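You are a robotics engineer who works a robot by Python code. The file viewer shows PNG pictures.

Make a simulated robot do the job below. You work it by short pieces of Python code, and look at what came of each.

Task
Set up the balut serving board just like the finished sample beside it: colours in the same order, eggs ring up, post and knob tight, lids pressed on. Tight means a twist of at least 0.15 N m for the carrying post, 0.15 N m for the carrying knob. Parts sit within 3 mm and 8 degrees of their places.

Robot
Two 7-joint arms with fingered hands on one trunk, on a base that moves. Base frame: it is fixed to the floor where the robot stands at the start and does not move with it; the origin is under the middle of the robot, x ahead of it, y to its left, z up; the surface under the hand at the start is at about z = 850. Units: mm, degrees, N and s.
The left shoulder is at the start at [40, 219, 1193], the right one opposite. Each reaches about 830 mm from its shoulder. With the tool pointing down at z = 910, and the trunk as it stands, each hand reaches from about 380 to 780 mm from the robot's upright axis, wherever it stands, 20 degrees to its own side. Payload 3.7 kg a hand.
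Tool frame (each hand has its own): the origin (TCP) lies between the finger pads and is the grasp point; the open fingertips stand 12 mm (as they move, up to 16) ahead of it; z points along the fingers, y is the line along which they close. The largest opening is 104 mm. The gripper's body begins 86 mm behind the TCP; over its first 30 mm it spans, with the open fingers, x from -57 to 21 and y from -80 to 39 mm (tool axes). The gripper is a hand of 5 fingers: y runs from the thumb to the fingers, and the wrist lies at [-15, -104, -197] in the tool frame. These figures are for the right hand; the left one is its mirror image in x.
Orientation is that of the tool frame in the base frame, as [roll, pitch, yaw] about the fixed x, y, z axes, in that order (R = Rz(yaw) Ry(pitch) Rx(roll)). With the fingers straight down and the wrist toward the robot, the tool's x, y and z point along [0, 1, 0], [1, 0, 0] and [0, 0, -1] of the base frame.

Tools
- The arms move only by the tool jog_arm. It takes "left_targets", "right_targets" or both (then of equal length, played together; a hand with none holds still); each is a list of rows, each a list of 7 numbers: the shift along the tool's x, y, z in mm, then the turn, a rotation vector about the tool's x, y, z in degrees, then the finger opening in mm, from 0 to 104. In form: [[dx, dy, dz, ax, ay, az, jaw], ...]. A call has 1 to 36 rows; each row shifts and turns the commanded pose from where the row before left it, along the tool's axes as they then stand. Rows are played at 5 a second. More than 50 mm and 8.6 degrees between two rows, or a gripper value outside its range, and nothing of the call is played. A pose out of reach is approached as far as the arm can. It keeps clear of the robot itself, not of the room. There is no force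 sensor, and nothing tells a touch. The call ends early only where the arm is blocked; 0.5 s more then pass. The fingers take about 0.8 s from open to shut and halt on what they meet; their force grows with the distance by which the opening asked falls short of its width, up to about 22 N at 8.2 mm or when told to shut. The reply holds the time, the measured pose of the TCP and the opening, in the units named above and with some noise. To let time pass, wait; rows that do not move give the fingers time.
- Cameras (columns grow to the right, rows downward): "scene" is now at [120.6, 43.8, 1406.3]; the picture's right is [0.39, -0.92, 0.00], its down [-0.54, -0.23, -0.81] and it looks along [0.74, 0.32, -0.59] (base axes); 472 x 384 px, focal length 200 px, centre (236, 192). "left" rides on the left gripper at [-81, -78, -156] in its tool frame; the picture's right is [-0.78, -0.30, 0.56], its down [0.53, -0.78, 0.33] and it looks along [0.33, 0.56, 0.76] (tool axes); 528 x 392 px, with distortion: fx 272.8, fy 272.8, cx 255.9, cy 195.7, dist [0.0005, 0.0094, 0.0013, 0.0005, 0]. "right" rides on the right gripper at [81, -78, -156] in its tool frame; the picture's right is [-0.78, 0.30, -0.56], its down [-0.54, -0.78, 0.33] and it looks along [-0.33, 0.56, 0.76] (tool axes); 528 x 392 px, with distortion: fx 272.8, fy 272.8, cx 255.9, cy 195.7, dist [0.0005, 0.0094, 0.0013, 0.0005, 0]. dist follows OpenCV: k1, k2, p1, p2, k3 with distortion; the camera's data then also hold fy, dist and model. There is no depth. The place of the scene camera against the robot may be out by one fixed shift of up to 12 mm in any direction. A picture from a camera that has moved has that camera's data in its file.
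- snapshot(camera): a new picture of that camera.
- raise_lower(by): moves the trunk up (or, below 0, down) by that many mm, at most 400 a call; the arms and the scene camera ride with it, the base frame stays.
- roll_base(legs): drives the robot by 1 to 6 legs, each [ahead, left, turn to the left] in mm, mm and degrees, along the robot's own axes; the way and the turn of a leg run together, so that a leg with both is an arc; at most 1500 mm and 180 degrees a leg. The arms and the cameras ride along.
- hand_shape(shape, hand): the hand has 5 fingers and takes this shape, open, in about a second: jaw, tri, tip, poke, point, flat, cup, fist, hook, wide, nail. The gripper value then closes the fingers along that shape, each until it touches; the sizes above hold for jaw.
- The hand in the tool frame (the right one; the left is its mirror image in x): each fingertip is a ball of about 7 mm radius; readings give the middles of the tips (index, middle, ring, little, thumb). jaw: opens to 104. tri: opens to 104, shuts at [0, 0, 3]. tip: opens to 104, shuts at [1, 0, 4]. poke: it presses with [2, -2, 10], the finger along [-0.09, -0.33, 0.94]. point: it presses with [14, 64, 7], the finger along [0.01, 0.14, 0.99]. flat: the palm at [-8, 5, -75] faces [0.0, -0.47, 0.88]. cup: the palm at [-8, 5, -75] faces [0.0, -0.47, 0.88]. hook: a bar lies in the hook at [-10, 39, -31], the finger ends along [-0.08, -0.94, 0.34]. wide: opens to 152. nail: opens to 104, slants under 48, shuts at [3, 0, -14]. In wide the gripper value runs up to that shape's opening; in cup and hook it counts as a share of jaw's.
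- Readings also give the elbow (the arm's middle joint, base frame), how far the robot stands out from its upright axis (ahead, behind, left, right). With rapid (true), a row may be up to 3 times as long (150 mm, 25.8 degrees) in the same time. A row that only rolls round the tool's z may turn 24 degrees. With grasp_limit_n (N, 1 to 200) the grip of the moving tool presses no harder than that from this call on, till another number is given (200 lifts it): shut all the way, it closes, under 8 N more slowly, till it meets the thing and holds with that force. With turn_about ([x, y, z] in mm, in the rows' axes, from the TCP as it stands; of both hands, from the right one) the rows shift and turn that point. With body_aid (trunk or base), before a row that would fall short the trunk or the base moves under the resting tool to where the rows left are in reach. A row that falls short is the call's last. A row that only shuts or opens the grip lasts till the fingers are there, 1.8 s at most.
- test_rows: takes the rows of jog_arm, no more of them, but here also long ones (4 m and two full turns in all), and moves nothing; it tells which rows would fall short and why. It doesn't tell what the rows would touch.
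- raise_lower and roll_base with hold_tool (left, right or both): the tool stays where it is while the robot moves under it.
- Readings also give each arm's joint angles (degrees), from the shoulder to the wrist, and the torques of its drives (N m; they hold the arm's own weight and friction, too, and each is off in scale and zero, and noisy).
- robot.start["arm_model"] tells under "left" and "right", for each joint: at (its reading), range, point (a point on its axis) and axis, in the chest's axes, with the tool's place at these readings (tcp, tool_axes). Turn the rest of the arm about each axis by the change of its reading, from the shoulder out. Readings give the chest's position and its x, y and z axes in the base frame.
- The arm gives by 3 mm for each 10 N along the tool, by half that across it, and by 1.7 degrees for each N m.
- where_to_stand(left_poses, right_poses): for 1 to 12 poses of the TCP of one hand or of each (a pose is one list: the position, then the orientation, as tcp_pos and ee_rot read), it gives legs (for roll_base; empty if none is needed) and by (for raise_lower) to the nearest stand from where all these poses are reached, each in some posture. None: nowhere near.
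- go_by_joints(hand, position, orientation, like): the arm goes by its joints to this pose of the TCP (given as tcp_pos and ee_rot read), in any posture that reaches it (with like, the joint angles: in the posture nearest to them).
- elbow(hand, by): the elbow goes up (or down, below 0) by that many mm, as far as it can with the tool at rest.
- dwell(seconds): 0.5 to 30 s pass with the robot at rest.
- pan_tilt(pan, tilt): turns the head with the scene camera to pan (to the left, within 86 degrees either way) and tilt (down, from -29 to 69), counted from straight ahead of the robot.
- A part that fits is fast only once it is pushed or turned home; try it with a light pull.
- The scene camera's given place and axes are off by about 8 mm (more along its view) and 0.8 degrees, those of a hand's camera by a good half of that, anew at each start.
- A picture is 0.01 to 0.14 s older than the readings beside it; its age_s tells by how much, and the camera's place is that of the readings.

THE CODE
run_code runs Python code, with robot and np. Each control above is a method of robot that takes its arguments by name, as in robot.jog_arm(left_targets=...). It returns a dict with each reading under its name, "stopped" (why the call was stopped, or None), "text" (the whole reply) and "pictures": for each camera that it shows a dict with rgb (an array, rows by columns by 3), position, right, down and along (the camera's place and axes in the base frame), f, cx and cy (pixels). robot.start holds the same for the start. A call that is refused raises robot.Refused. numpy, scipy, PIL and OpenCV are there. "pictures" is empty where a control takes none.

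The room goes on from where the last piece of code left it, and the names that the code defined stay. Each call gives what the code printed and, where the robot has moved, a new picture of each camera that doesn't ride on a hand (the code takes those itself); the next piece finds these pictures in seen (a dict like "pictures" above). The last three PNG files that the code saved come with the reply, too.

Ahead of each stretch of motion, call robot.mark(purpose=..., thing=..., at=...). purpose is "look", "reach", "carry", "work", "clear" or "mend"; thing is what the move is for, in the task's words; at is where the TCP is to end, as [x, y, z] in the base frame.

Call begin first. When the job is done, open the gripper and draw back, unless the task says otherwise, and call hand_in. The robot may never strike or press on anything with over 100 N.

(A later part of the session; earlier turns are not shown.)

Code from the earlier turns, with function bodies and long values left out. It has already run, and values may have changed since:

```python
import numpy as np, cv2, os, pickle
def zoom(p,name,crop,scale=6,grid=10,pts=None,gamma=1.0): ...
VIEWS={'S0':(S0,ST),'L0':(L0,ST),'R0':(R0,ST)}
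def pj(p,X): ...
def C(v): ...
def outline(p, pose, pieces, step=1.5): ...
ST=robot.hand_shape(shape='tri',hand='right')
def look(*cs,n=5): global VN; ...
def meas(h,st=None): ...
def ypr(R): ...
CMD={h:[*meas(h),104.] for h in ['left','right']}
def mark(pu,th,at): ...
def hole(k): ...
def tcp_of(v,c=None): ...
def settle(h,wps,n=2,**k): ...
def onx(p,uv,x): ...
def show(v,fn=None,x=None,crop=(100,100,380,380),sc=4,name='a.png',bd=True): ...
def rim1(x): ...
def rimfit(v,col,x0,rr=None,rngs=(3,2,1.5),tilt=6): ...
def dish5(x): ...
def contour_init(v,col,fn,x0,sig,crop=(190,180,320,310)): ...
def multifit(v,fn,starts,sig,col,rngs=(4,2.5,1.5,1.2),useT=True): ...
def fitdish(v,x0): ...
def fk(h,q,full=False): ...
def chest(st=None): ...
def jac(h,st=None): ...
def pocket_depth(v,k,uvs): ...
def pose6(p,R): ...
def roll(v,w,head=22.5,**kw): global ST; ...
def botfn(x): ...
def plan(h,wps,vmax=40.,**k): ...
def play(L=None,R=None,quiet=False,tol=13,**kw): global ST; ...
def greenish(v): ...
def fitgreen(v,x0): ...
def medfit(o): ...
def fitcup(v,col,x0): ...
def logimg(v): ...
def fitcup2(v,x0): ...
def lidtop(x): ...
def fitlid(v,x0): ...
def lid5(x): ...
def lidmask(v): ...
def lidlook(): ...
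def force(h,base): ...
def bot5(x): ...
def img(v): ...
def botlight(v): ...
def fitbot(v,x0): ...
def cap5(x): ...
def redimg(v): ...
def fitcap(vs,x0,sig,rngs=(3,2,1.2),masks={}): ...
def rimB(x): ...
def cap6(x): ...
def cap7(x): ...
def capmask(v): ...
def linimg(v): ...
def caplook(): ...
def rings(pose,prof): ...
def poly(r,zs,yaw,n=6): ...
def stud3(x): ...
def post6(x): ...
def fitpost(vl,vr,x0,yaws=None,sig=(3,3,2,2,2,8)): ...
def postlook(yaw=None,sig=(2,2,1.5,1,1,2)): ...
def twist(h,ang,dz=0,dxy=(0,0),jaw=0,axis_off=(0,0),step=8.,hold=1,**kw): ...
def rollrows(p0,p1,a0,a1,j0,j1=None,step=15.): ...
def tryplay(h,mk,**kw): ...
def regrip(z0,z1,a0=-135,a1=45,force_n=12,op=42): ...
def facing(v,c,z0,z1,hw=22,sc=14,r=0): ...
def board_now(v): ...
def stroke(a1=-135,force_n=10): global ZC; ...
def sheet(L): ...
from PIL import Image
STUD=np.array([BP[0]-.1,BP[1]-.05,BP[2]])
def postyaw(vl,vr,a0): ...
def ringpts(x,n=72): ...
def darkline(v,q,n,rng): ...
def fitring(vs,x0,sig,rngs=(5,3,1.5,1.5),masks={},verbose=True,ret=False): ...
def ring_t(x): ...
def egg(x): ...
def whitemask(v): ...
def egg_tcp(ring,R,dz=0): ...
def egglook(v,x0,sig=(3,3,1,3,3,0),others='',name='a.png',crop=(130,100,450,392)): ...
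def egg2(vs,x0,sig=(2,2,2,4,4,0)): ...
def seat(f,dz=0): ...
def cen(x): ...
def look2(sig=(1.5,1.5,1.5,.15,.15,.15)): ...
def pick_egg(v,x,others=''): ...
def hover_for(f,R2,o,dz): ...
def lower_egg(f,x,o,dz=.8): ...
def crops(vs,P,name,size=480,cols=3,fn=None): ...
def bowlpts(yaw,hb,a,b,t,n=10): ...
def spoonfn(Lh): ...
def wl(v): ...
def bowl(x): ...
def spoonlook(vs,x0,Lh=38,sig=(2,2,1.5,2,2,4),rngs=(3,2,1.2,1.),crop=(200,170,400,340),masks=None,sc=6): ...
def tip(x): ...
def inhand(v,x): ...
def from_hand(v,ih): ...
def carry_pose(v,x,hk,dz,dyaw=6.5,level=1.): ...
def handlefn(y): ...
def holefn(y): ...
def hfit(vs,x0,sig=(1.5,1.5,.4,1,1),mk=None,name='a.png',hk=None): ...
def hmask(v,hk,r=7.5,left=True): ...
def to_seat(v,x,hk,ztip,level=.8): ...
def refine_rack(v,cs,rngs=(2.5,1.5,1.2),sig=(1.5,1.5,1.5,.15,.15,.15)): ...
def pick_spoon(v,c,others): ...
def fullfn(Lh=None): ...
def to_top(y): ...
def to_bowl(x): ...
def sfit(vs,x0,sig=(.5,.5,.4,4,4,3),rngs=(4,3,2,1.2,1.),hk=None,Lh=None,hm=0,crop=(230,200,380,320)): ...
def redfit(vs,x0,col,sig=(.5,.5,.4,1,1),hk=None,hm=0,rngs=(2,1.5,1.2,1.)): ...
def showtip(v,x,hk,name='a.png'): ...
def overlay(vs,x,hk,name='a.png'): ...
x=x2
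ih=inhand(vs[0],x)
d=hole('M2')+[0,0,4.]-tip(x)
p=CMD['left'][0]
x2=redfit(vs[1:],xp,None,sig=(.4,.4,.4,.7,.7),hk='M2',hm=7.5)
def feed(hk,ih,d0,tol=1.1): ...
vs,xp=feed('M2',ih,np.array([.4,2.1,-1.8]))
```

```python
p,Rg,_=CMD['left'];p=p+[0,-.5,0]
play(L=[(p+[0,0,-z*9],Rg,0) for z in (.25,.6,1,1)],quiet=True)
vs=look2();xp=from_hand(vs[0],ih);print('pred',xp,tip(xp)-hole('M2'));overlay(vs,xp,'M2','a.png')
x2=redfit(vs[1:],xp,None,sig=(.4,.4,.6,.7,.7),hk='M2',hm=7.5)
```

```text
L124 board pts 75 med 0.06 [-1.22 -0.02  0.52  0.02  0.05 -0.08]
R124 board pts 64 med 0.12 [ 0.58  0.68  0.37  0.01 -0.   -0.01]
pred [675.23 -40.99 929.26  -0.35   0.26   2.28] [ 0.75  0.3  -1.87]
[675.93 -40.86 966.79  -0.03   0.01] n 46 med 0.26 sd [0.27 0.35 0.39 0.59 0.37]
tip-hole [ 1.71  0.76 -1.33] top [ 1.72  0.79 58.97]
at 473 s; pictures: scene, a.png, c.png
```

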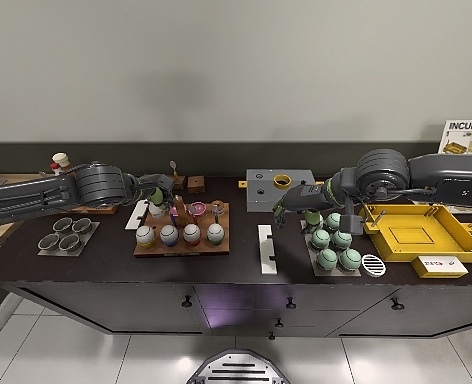

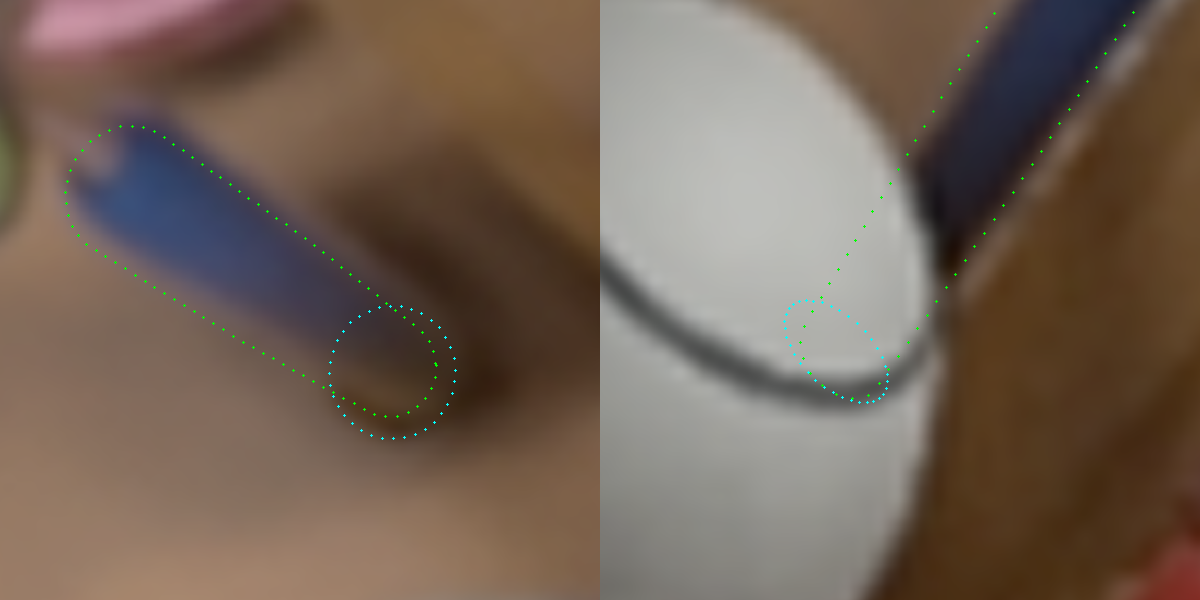

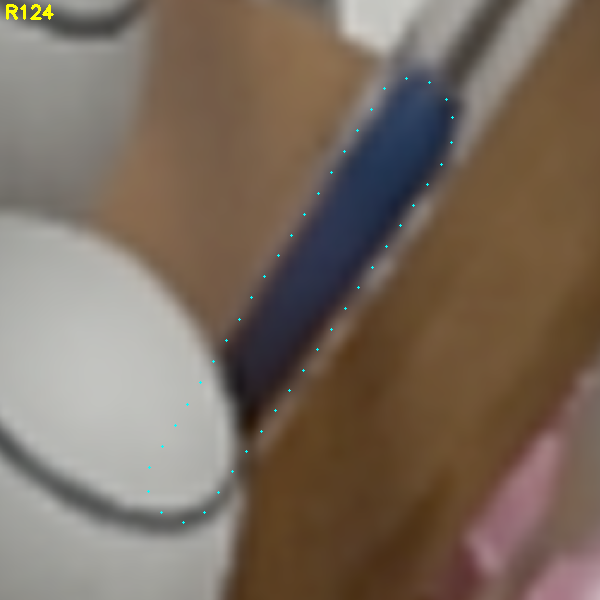

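```python
print(meas('left')[0],CMD['left'][0],ST['left_joint torques'])
mark('mend','blue spoon',hole('M2')+[0,0,89.5])
p,Rg,_=CMD['left']
play(L=[(p+[0,0,4],Rg,0),(p+[-1.6,-.5,5.5],Rg,0),(p+[-1.6,-.5,5.5],Rg,0)])
vs=look2();xp=from_hand(vs[0],ih);print('pred',xp,tip(xp)-hole('M2'),ST['left_joint torques']);overlay(vs,xp,'M2','a.png')
x2=redfit(vs[1:],xp,None,sig=(.4,.4,.6,.7,.7),hk='M2',hm=7.5)
q=pj(C(vs[0]),hole('M2')[None])[0].astype(int)
ims=[cv2.resize((255*np.clip(VIEWS[k][0]['rgb'][250:296,276:330]/160.,0,1)**.8).astype(np.uint8),None,fx=9,fy=9,interpolation=cv2.INTER_CUBIC) for k in ('L122','L123','L124',vs[0])]
Image.fromarray(np.vstack([np.hstack(ims[:2]),np.hstack(ims[2:])])).save('b.png')
```

```text
[676.36 -40.3  974.  ] [677.92 -37.4  965.61] [6.73, -1.18, 3.21, -0.09, -0.04, 0.17, -0.13]
3 rows, t 473.5 trunk [-430.0, 42.0]
left meas [673.73 -39.86 976.9 ] [ 2.46  3.77 -7.02] cmd [676.32 -37.9  971.11] [ 2.37  4.02 -6.87] open 0.1 J [92.6, 60.9, -100.4, 124.2, 47.8, -63.3, 80.0]
L125 board pts 74 med 0.06 [-1.21  0.47  0.75  0.06  0.08  0.01]
R125 board pts 67 med 0.12 [ 0.51  0.59  0.39  0.02 -0.   -0.01]
pred [673.23 -41.11 931.08  -0.34   0.48   2.2 ] [-1.49  0.2  -0.04] [8.85, 0.03, 5.03, 0.12, -0.55, 0.33, 0.0]
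[674.44 -41.17 968.66  -0.21  -0.09] n 47 med 0.16 sd [0.26 0.36 0.36 0.58 0.37]
tip-hole [0.39 0.14 0.53] top [ 0.29  0.36 60.83]
at 474 s; pictures: scene, a.png, c.png, b.png
```

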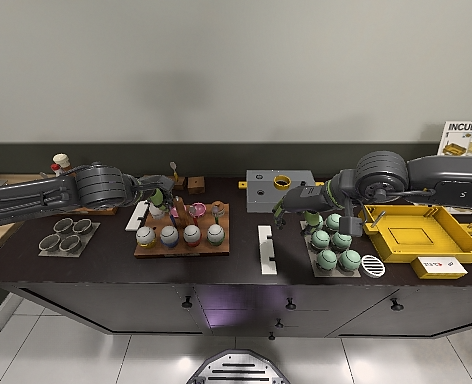

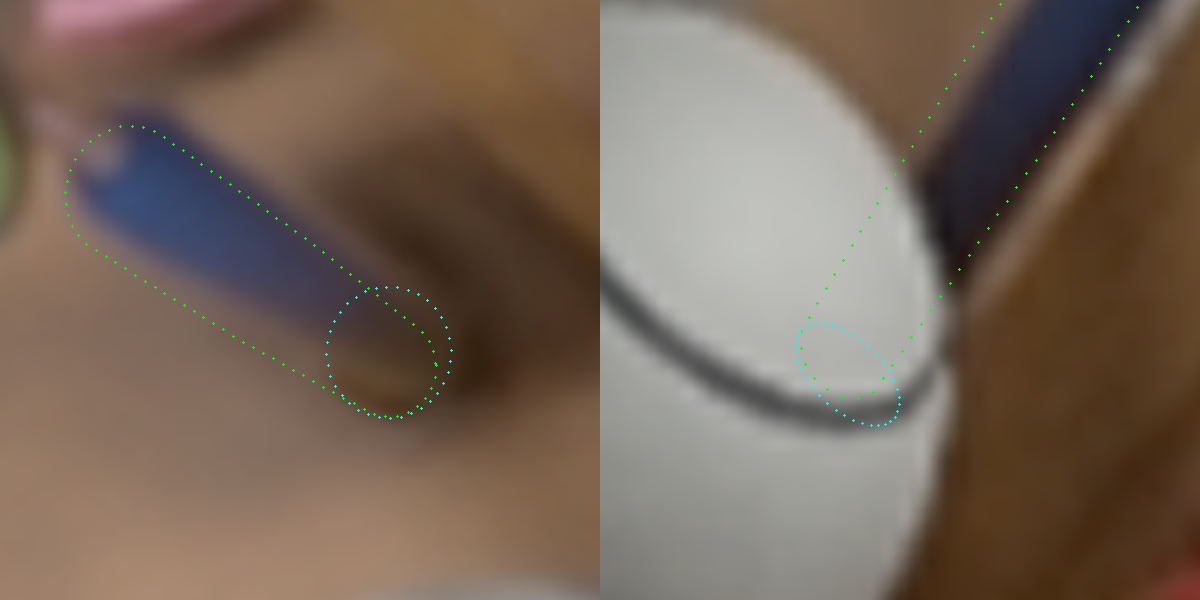

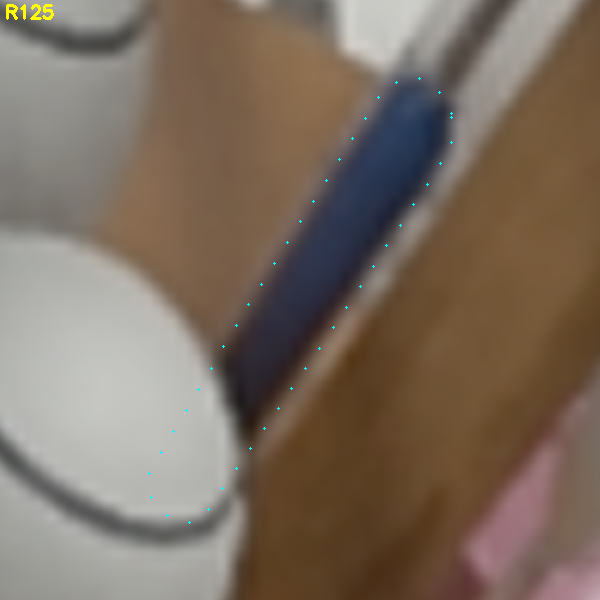

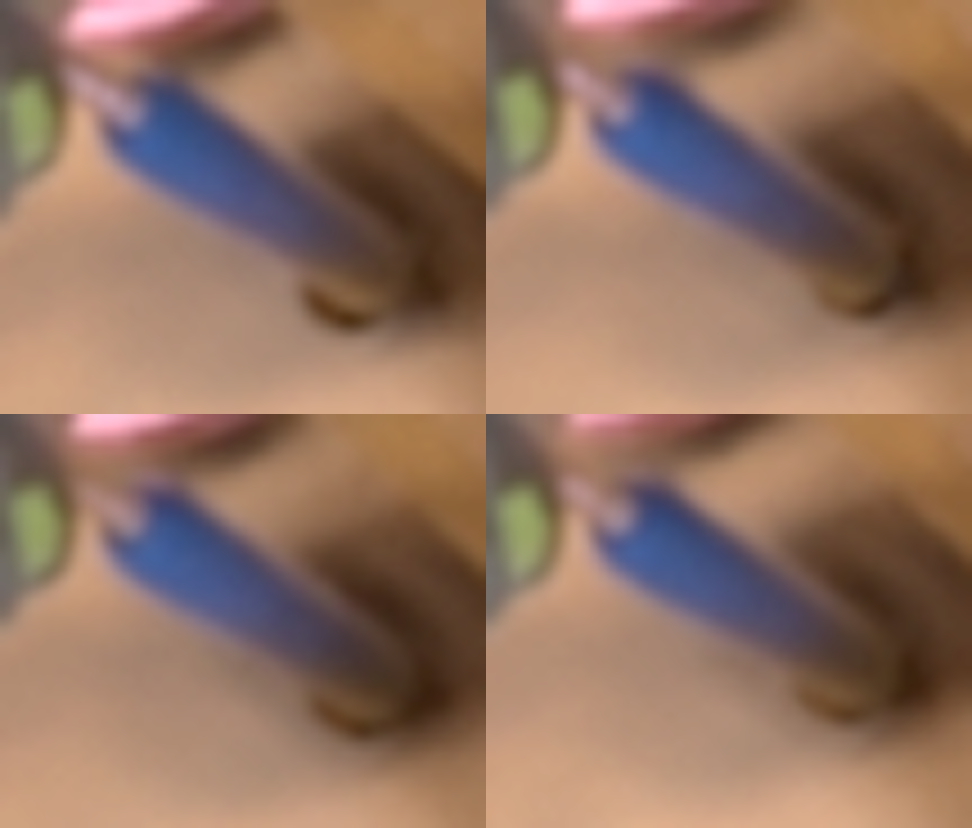

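```python
ih=inhand(vs[0],x2)
mark('carry','blue spoon',hole('M2')+[0,0,89.5])
p,Rg,_=CMD['left'];p=p+[-.4,0,0]
play(L=[(p+[0,0,-z*7],Rg,0) for z in (.25,.6,1,1)])
vs=look2();xp=from_hand(vs[0],ih);print('pred',xp,tip(xp)-hole('M2'),ST['left_joint torques']);overlay(vs,xp,'M2','a.png')
x2=redfit(vs[1:],xp,None,sig=(.4,.4,.8,.7,.7),hk='M2',hm=7.5)
```

```text
4 rows, t 474.5 trunk [-436.0, 36.0]
left meas [674.9  -38.61 973.6 ] [ 2.23  4.27 -7.02] cmd [675.92 -37.9  964.11] [ 2.37  4.02 -6.87] open 0.1 J [91.9, 60.9, -100.4, 124.1, 46.7, -62.9, 80.3]
L126 board pts 74 med 0.07 [-1.4   0.21 -0.36  0.02  0.09 -0.02]
R126 board pts 64 med 0.11 [ 0.56  0.61  0.37  0.02 -0.   -0.01]
pred [675.23 -41.12 929.36  -0.24  -0.46   2.18] [ 1.5   0.29 -1.77] [5.29, -0.07, 2.34, 0.47, 0.05, -0.04, -0.05]
[674.79 -40.7  967.39   0.15  -0.6 ] n 46 med 0.19 sd [0.28 0.36 0.48 0.61 0.36]
tip-hole [ 1.6   1.22 -0.73] top [ 0.97  1.06 59.57]
at 475 s; pictures: scene, a.png, c.png
```

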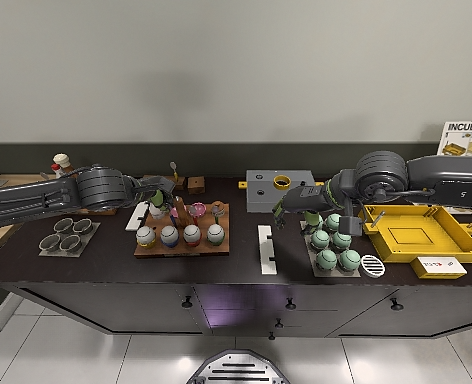

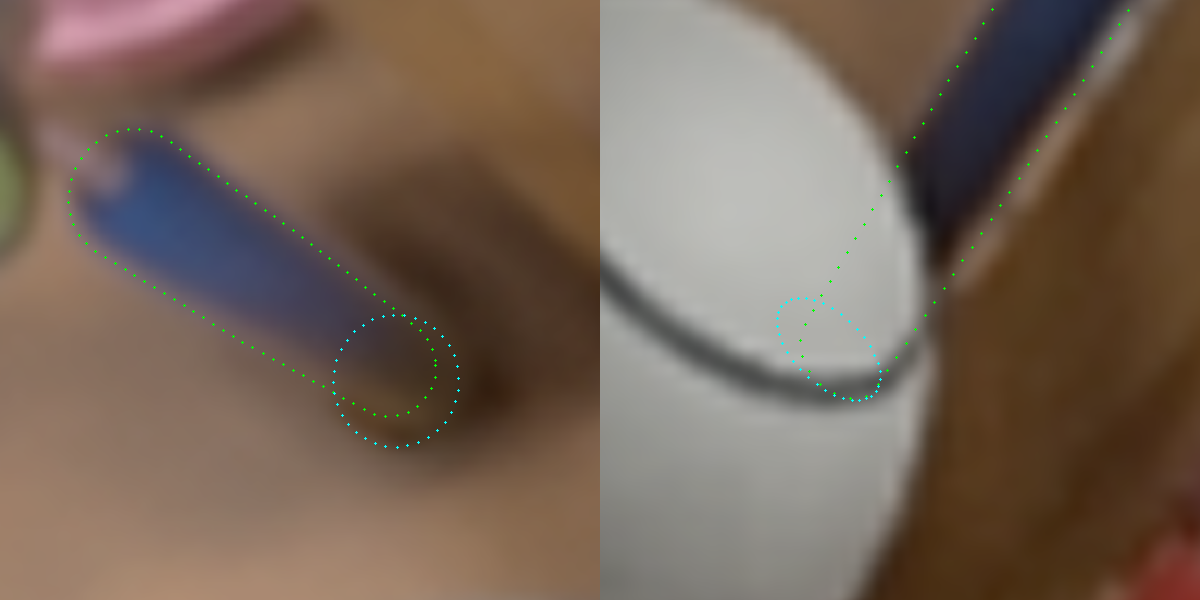

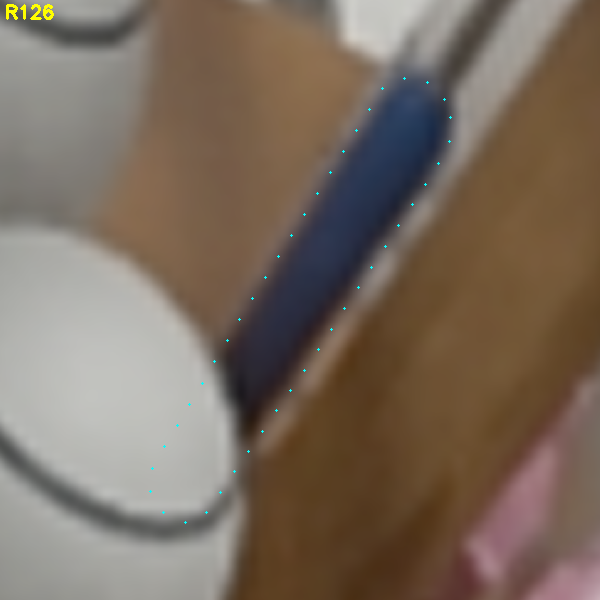

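```python
mark('mend','blue spoon',hole('M2')+[0,0,89.5])
p,Rg,_=CMD['left'];p1=p+[-1.7,-.8,7]
play(L=[(p+[0,0,5.5],Rg,0),(p1,Rg,0),(p1,Rg,0)])
vs=look2();xp=from_hand(vs[0],ih);print('pred',tip(xp)-hole('M2'));overlay(vs,xp,'M2','b.png')
x2=redfit(vs[1:],xp,None,sig=(.4,.4,.8,.7,.7),hk='M2',hm=7.5);e=tip(x2)-hole('M2')
if e[0]<0.2 and e[0]>-2.3 and abs(e[1]+.3)<1.3:
    play(L=[(p1+[0,0,-z*6],Rg,0) for z in (.25,.6,1,1)])
    vs=look2();xp=from_hand(vs[0],ih);print('pred',xp,tip(xp)-hole('M2'),ST['left_joint torques']);overlay(vs,xp,'M2','a.png')
    x2=redfit(vs[1:],xp,None,sig=(.4,.4,.8,.7,.7),hk='M2',hm=7.5)
```

```text
3 rows, t 475.3 trunk [-430.0, 42.0]
left meas [673.23 -41.6  973.  ] [ 2.46  3.77 -7.02] cmd [674.22 -38.7  971.11] [ 2.37  4.02 -6.87] open 0.1 J [93.1, 60.9, -99.7, 124.7, 48.7, -64.2, 79.8]
L127 board pts 74 med 0.07 [-0.05 -0.08 -0.38 -0.01  0.03 -0.02]
R127 board pts 65 med 0.10 [ 0.55  0.66  0.39  0.02 -0.   -0.02]
pred [-0.89 -1.28 -0.97]
[673.18 -42.35 968.53   0.27  -0.12] n 47 med 0.13 sd [0.27 0.36 0.45 0.6  0.36]
tip-hole [-0.82 -0.23  0.4 ] top [-0.94 -0.51 60.7 ]
4 rows, t 476.2 trunk [-430.0, 42.0]
left meas [673.85 -40.88 973.3 ] [ 2.22  4.17 -7.12] cmd [674.22 -38.7  965.11] [ 2.37  4.02 -6.87] open 0.1 J [92.7, 60.7, -99.7, 124.4, 48.1, -63.8, 80.0]
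L128 board pts 74 med 0.07 [-0.66  1.01  0.65  0.09  0.06 -0.09]
R128 board pts 66 med 0.10 [ 0.61  0.72  0.34  0.02  0.   -0.01]
pred [674.35 -43.37 928.97  -0.32  -0.33   2.19] [ 0.49 -2.04 -2.15] [5.89, -1.1, 2.75, 0.48, -0.02, -0.27, -0.06]
[673.95 -42.84 967.27   0.49   0.25] n 44 med 0.11 sd [0.28 0.36 0.45 0.6  0.36]
tip-hole [-0.68 -0.34 -0.86] top [-0.42 -0.86 59.44]
at 476 s; pictures: scene, b.png, a.png, c.png
```

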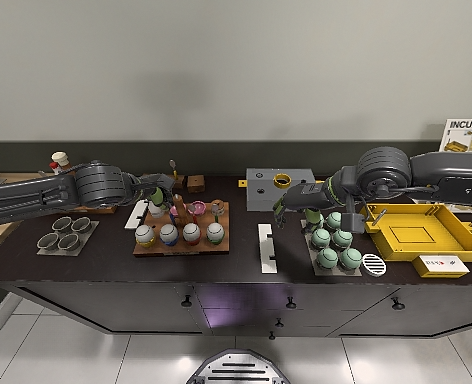

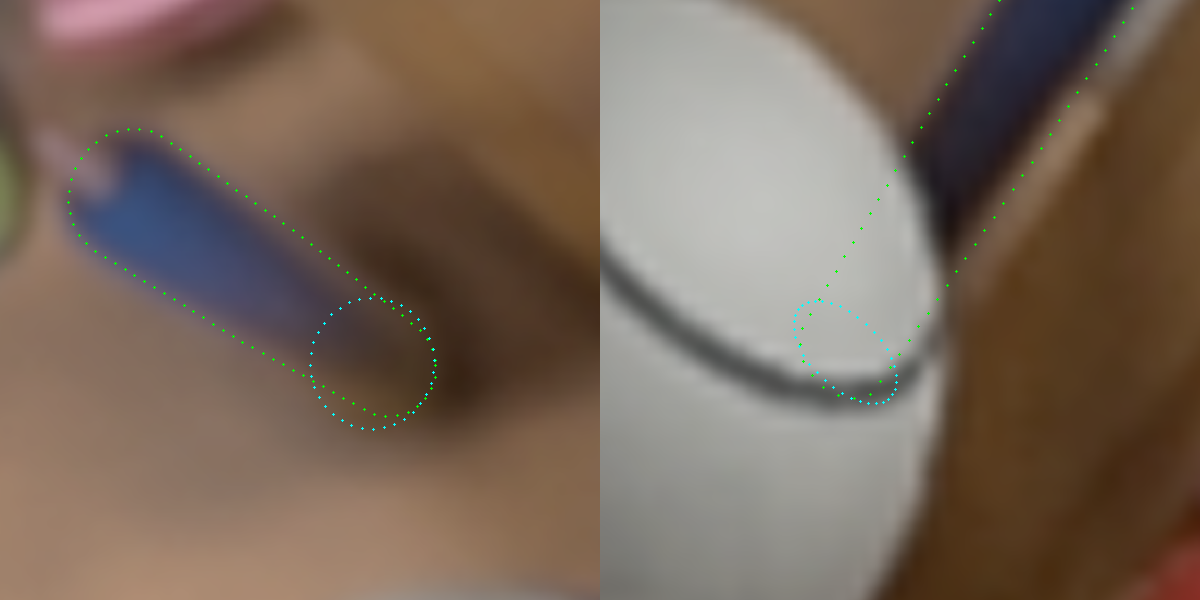

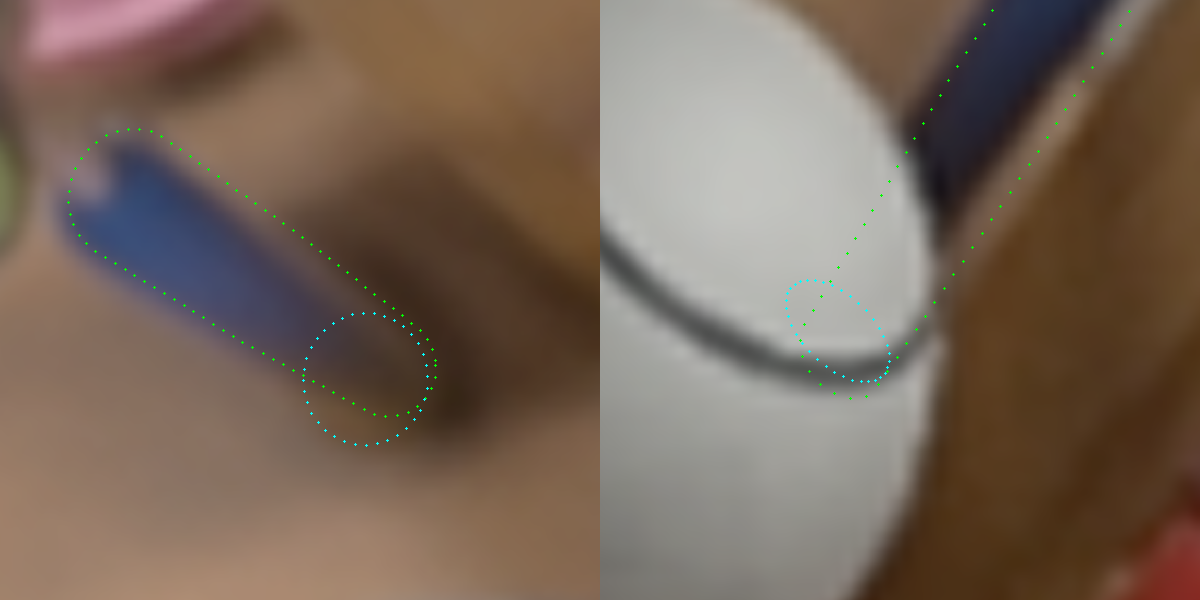

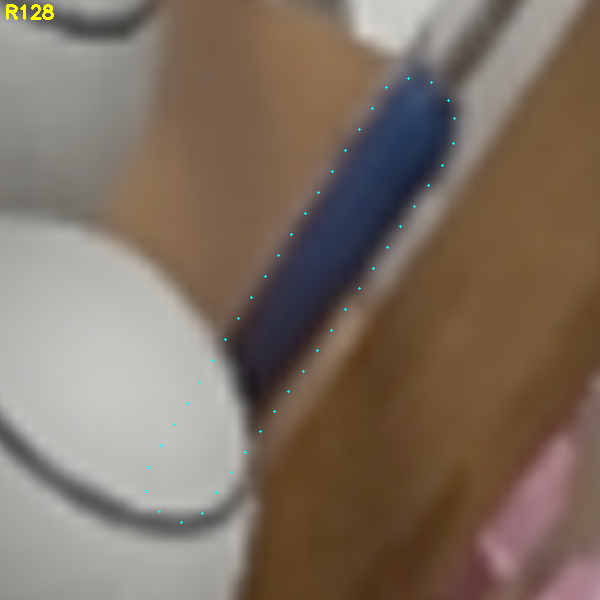

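```python
print(ST['text'])
s=look('scene')
zoom(VIEWS[s][0],'a.png',(110,160,230,260),10,grid=10,gamma=.6)
zoom(VIEWS[vs[0]][0],'b.png',(100,100,400,392),4,grid=20,gamma=.6)
zoom(VIEWS[vs[1]][0],'c.png',(180,0,340,100),8,grid=20,gamma=.6)
t,R=tcp_of(vs[0]);print('stud top in tool',R.T@(STUD+[0,0,136]-t),'post top',R.T@(STUD+[0,0,126]-t),'cap',R.T@(np.array([728,26,981])-t))
for k in ('L121','L122','L123','L124','L125','L126','L127','L128'): print(k,tcp_of(k)[0],ypr(tcp_of(k)[1]))
```

```text
time_s: 476.2
left_tcp_pos: [638.2, 220.1, 973.3]
left_ee_rot: [175.8, 7.1, 114.2]
left_opening: 0.1
left_shape: tri
left_fingertips: [[-9.2, 8.4, 5.0], [8.9, 6.4, 4.5], [24.7, -6.9, -62.0], [36.3, -6.9, -66.2], [-0.2, -6.7, 3.5]]
left_joint angles: [92.7, 60.7, -99.7, 124.4, 48.1, -63.8, 80.0]
left_joint torques: [5.89, -1.1, 2.75, 0.48, -0.02, -0.27, -0.06]
left_elbow: [282.4, 382.6, 1195.5]
right_tcp_pos: [692.4, -118.7, 988.2]
right_ee_rot: [-179.0, 0.4, 172.2]
right_opening: 38.6
right_shape: tri
right_fingertips: [[8.5, 26.4, 4.2], [-8.4, 25.9, 4.0], [-24.9, -5.5, -55.3], [-36.6, -8.6, -61.4], [-0.1, -26.7, 2.3]]
right_joint angles: [113.8, 56.4, -118.8, 124.7, -88.9, 39.9, -173.0]
right_joint torques: [13.13, -3.18, 7.17, -2.06, 0.07, -0.59, 0.01]
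right_elbow: [653.1, -504.4, 1257.3]
left joints allow a turn about the tool's z of: [220.0, -110.0]
trunk travel left (down, up): [-430.0, 42.0]
robot x, y, heading: [270.5, -146.6, 22.4]
stands out: [525.0, 324.0, 553.0, 546.0]
chest position: [272.6, -147.2, 1191.2]
chest axes: [[0.9249, 0.3801, -0.0013], [-0.3801, 0.9249, 0.0002], [0.0012, 0.0003, 1.0]]
head pan, tilt: [0.0, 44.9]
stud top in tool [-37.13   4.01 -28.92] post top [-35.91   3.31 -19.02] cap [ 64.26  56.5  -11.62]
L121 [ 674.61  -36.86 1015.69] [ 2.32  3.57 -6.84]
L122 [676.08 -42.   980.07] [ 2.28  3.59 -6.92]
L123 [675.86 -38.64 979.04] [ 2.29  3.67 -6.9 ]
L124 [676.7  -39.29 974.25] [ 2.37  4.02 -6.93]
L125 [674.88 -39.42 976.07] [ 2.29  3.8  -6.91]
L126 [675.32 -39.21 973.77] [ 2.28  4.16 -6.96]
L127 [673.68 -40.85 974.57] [ 2.31  3.75 -6.9 ]
L128 [674.55 -41.39 973.38] [ 2.29  4.03 -7.03]
at 476 s; pictures: a.png, b.png, c.png
```

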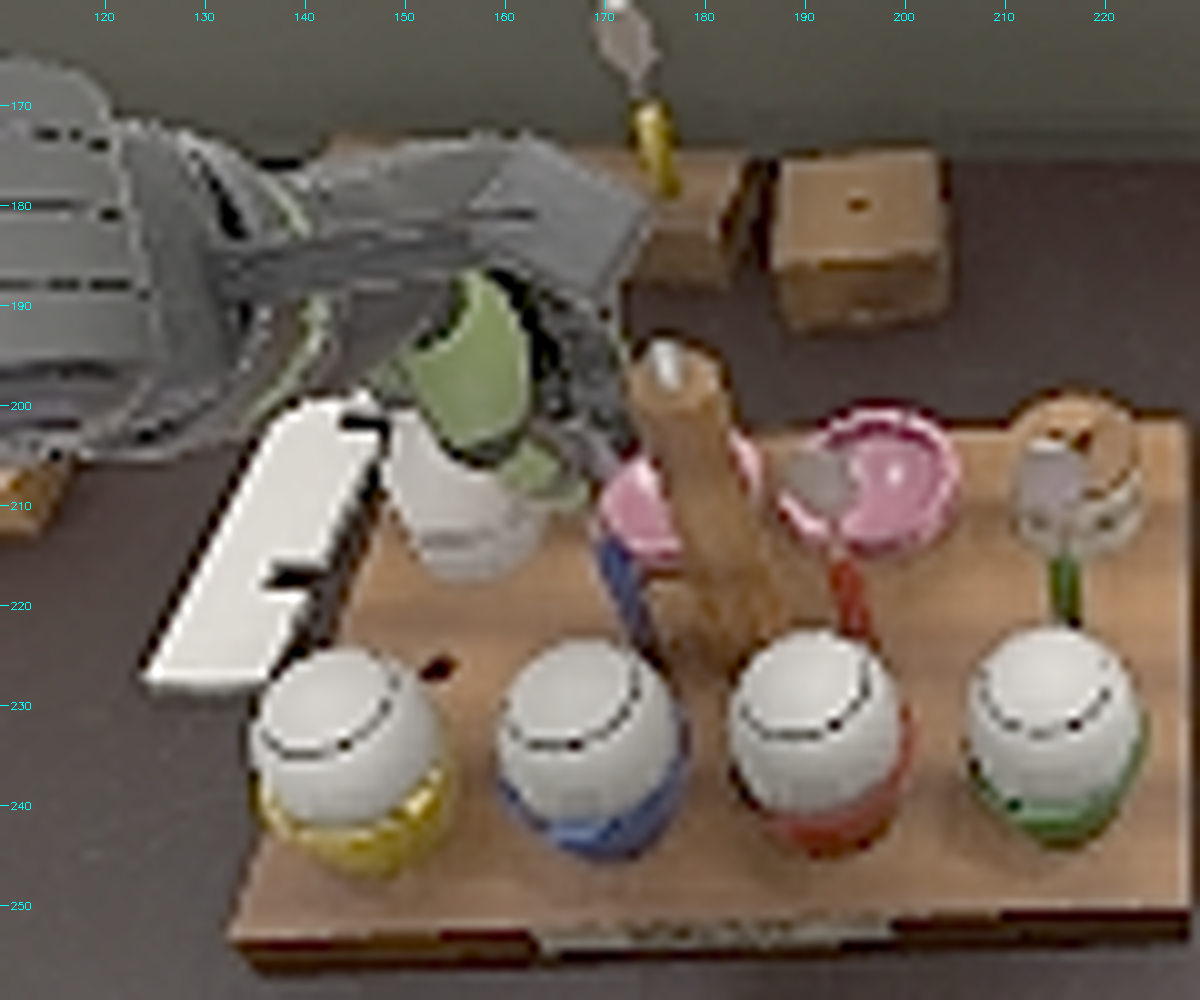

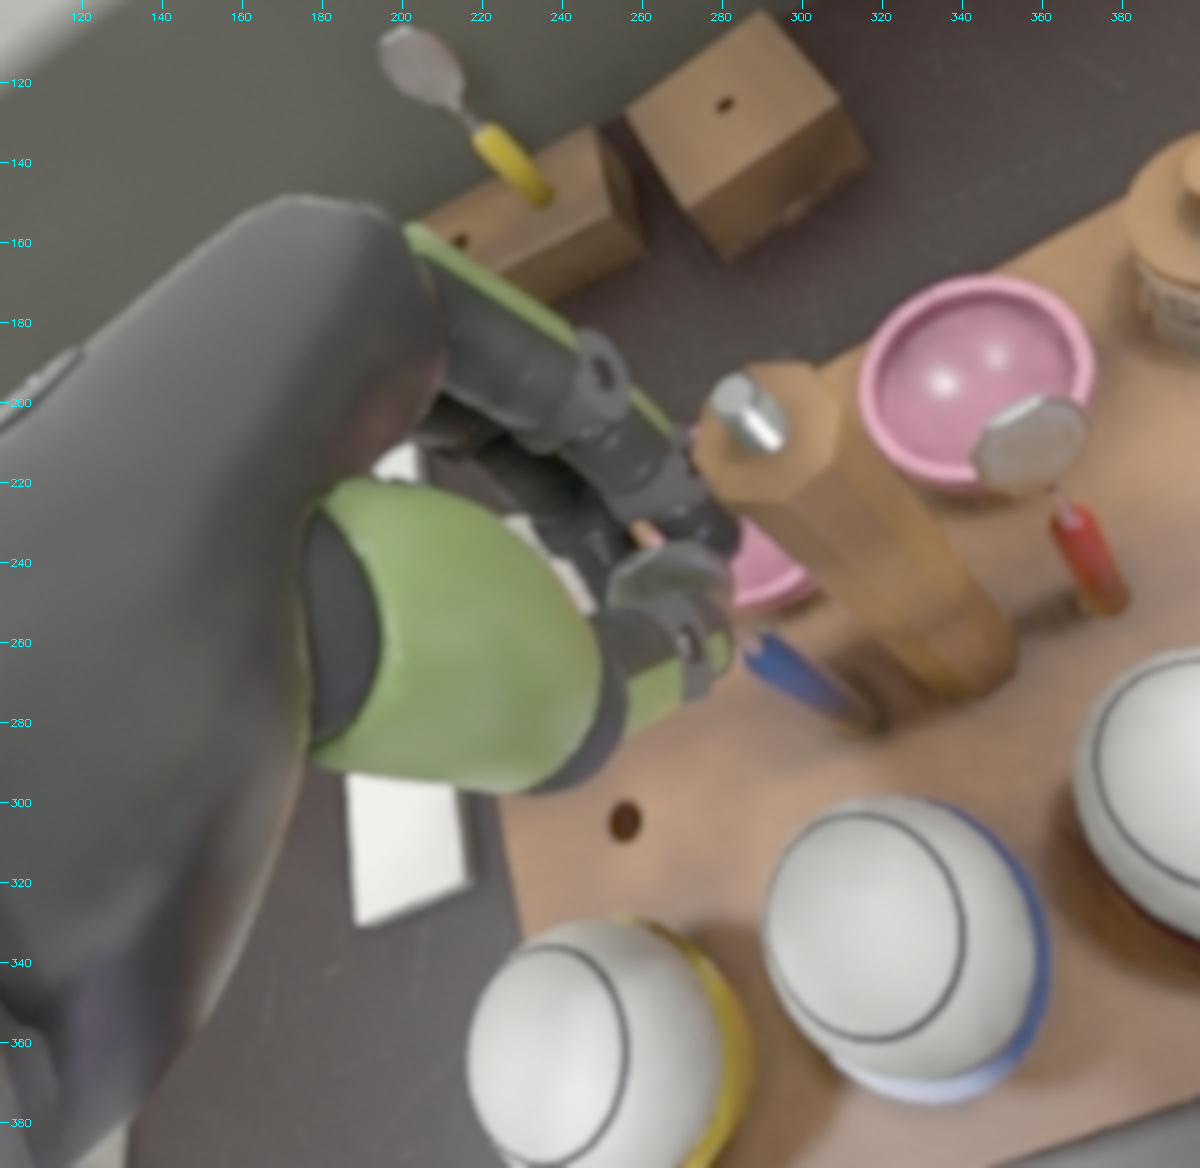

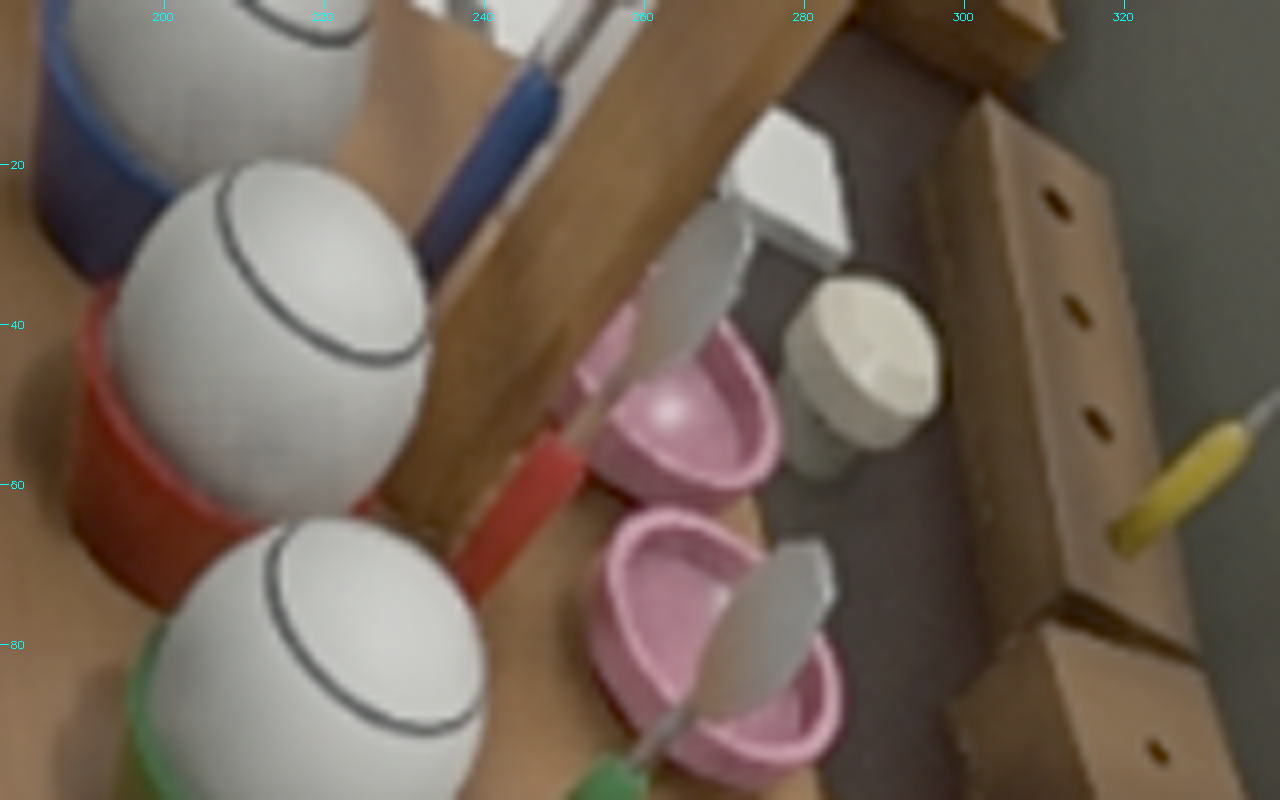

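```python
def topview(v,hk,hw=13,size=390,lo=20,hi=130):
    g=np.linspace(hw,-hw,size);V,W=np.meshgrid(g,g,indexing='ij');P=hole(hk)+np.c_[V.ravel(),W.ravel(),0*V.ravel()];uv=pj(C(v),P).reshape(size,size,2).astype(np.float32)
    im=cv2.remap(VIEWS[v][0]['rgb'].astype(np.float32),uv[...,0],uv[...,1],cv2.INTER_LANCZOS4);im=(255*np.clip((im-lo)/(hi-lo),0,1)).astype(np.uint8).copy()
    for a in np.linspace(0,2*np.pi,36,endpoint=False): cv2.circle(im,(int(size/2+5.47*size/2/hw*np.cos(a)),int(size/2+5.47*size/2/hw*np.sin(a))),1,(0,255,255),-1)
    cv2.putText(im,v,(5,18),0,.6,(255,255,0),2);return im
ims=[topview(k,'M2',lo=10,hi=120) for k in ('L121','L122','L123','L124','L125','L126','L127','L128')]+[topview(k,'M4',lo=10,hi=120) for k in ('L103','L104','L105','L107')]
Image.fromarray(np.vstack([np.hstack(ims[i:i+4]) for i in (0,4,8)])).save('a.png')
```

```text
at 476 s; pictures: a.png
```

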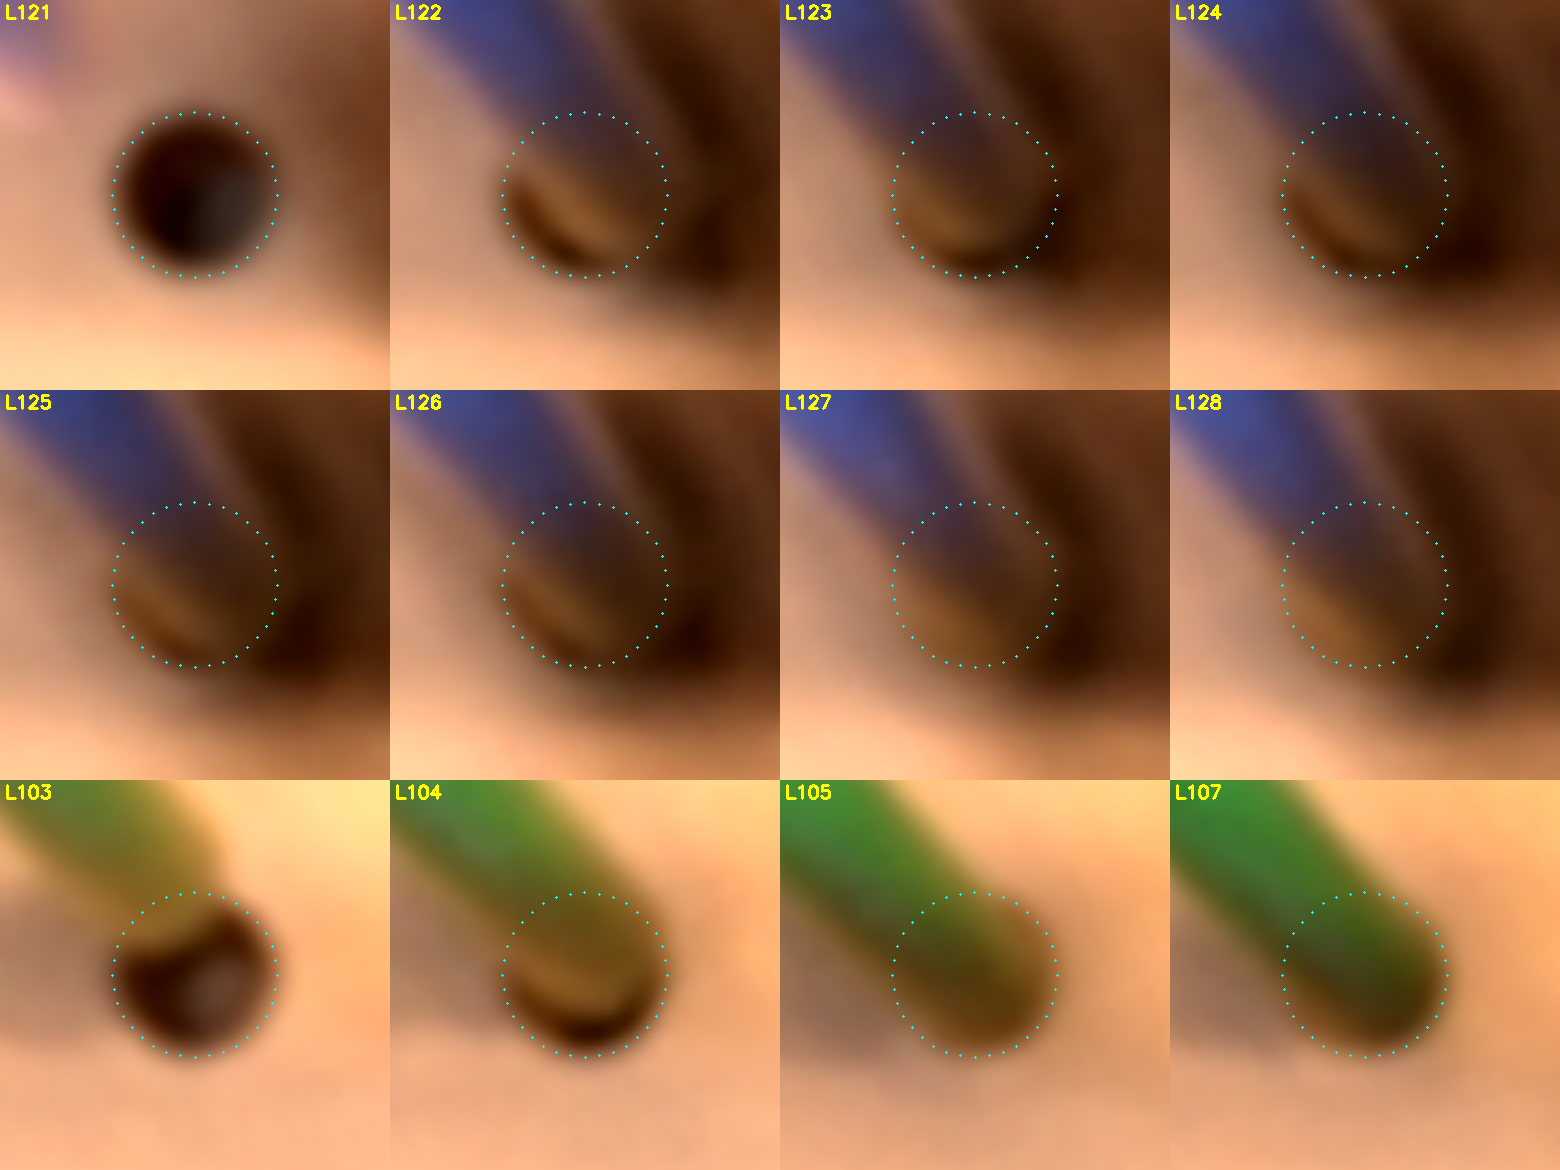

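```python
p,Rg,_=CMD['left'];p1=p+[.5,1.2,12]
play(L=[(p+[0,0,6],Rg,0),(p1,Rg,0),(p1,Rg,0)])
vs=look2();xp=from_hand(vs[0],ih);print('pred',tip(xp)-hole('M2'),tcp_of(vs[0])[0],ypr(tcp_of(vs[0])[1]));overlay(vs,xp,'M2','b.png')
x2=redfit(vs[1:],xp,None,sig=(.4,.4,.8,.7,.7),hk='M2',hm=7.5)
Image.fromarray(np.hstack([topview(k,'M2',lo=10,hi=120,size=450) for k in ('L122','L123',vs[0])])).save('a.png')
```

```text
3 rows, t 477.4 trunk [-430.0, 42.0]
left meas [673.57 -39.47 981.  ] [ 2.36  3.77 -7.02] cmd [674.72 -37.5  977.11] [ 2.37  4.02 -6.87] open 0.1 J [93.7, 61.0, -99.0, 124.8, 50.0, -64.8, 79.0]
L130 board pts 75 med 0.07 [-1.41 -0.03 -0.47  0.03  0.08 -0.05]
R130 board pts 65 med 0.11 [ 0.56  0.69  0.36  0.02 -0.   -0.01]
pred [-0.86 -0.77  5.79] [673.65 -40.33 981.33] [ 2.33  3.78 -6.9 ]
[673.5  -42.07 974.86   0.2   -0.46] n 54 med 0.09 sd [0.25 0.36 0.37 0.59 0.36]
tip-hole [ 0.08 -0.06  6.74] top [-0.41 -0.28 67.03]
at 477 s; pictures: scene, b.png, c.png, a.png
```

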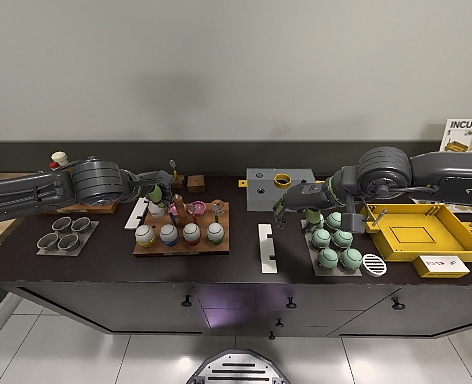

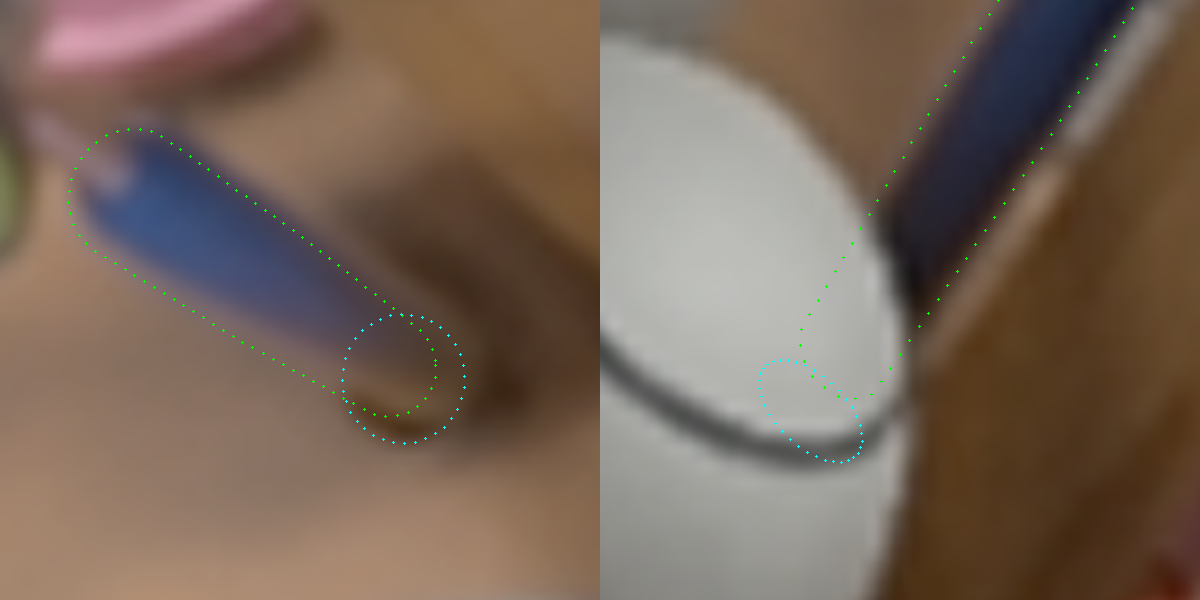

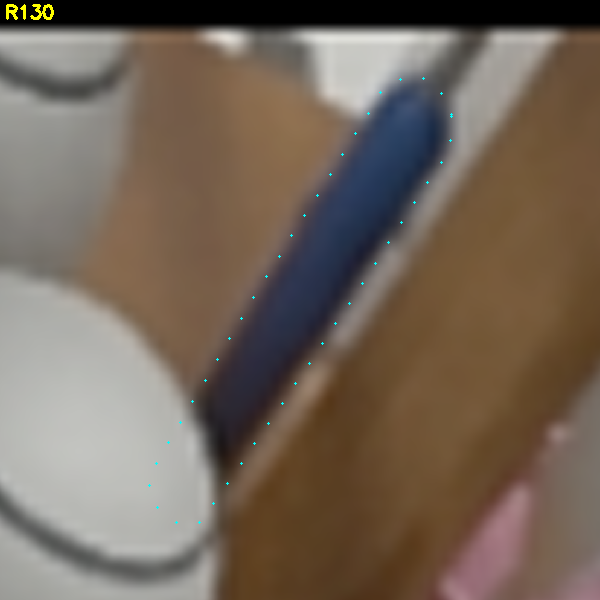

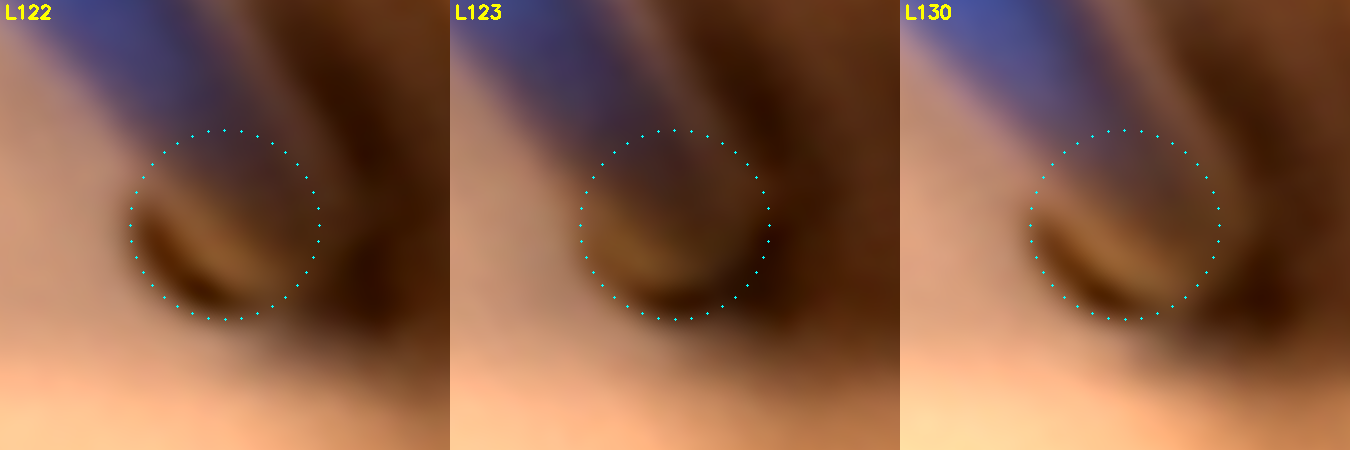

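```python
p,Rg,_=CMD['left'];p1=p+[1.3,3.2,-5.5]
play(L=[(p+[1.3,3.2,-2],Rg,0),(p1,Rg,0),(p1,Rg,0)])
def tipcheck(hk,ih,z0,others=()):
    vs=look2();xp=from_hand(vs[0],ih);t=tcp_of(vs[0])[0];h=t[2]-z0;print('pred',tip(xp)-hole(hk),'tcp',t,ypr(tcp_of(vs[0])[1]),'height',h)
    d=hole(hk)-C(vs[0])['position'];sh=d[:2]/-d[2]*max(h,0);print('apparent shift if centred',sh)
    try:
        x2=redfit(vs[1:],xp,None,sig=(.4,.4,.8,.7,.7),hk=hk,hm=7.5);e=tip(x2)-hole(hk);dr=(hole(hk)-C(vs[1])['position'])[:2];dr/=np.linalg.norm(dr);print('n',dr[1]*e[0]-dr[0]*e[1],'dir',dr)
    except Exception as ex: print('no right fit')
    im=topview(vs[0],hk,lo=10,hi=120,size=780);k=30;u=d[:2]/np.linalg.norm(d[:2]);nn=np.array([-u[1],u[0]])
    for q in [sh+4.5*np.array([np.cos(a),np.sin(a)]) for a in np.linspace(0,2*np.pi,40)]+[sh+s*u+sg*4.5*nn*(1+s/90) for s in np.arange(0,14,.7) for sg in (1,-1)]:
        cv2.circle(im,(int(390-k*q[1]),int(390-k*q[0])),1,(0,255,0),-1)
    Image.fromarray(np.hstack([im]+[topview(o,hk,lo=10,hi=120,size=780) for o in others])).save('a.png');return vs,xp
vs,xp=tipcheck('M2',ih,974.5,['L123'])
```

```text
3 rows, t 478.2 trunk [-430.0, 42.0]
left meas [676.04 -38.22 974.8 ] [ 2.26  3.77 -7.02] cmd [676.02 -34.3  971.61] [ 2.37  4.02 -6.87] open 0.1 J [92.8, 61.2, -99.3, 124.2, 49.0, -63.9, 78.9]
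L131 board pts 72 med 0.06 [-1.69  0.15 -0.23  0.05  0.11 -0.05]
R131 board pts 65 med 0.12 [ 0.56  0.66  0.4   0.02 -0.   -0.01]
pred [ 0.95  1.68 -0.63] tcp [675.48 -37.82 974.91] [ 2.29  3.77 -6.94] height 0.4105300726052974
apparent shift if centred [0.13 0.09]
[675.45 -39.7  967.87  -0.09  -0.21] n 46 med 0.15 sd [0.27 0.36 0.44 0.6  0.36]
tip-hole [ 1.6   1.81 -0.26] top [ 1.38  1.9  60.04]
n 0.5583414005101679 dir [0.47 0.88]
at 478 s; pictures: scene, c.png, a.png
```

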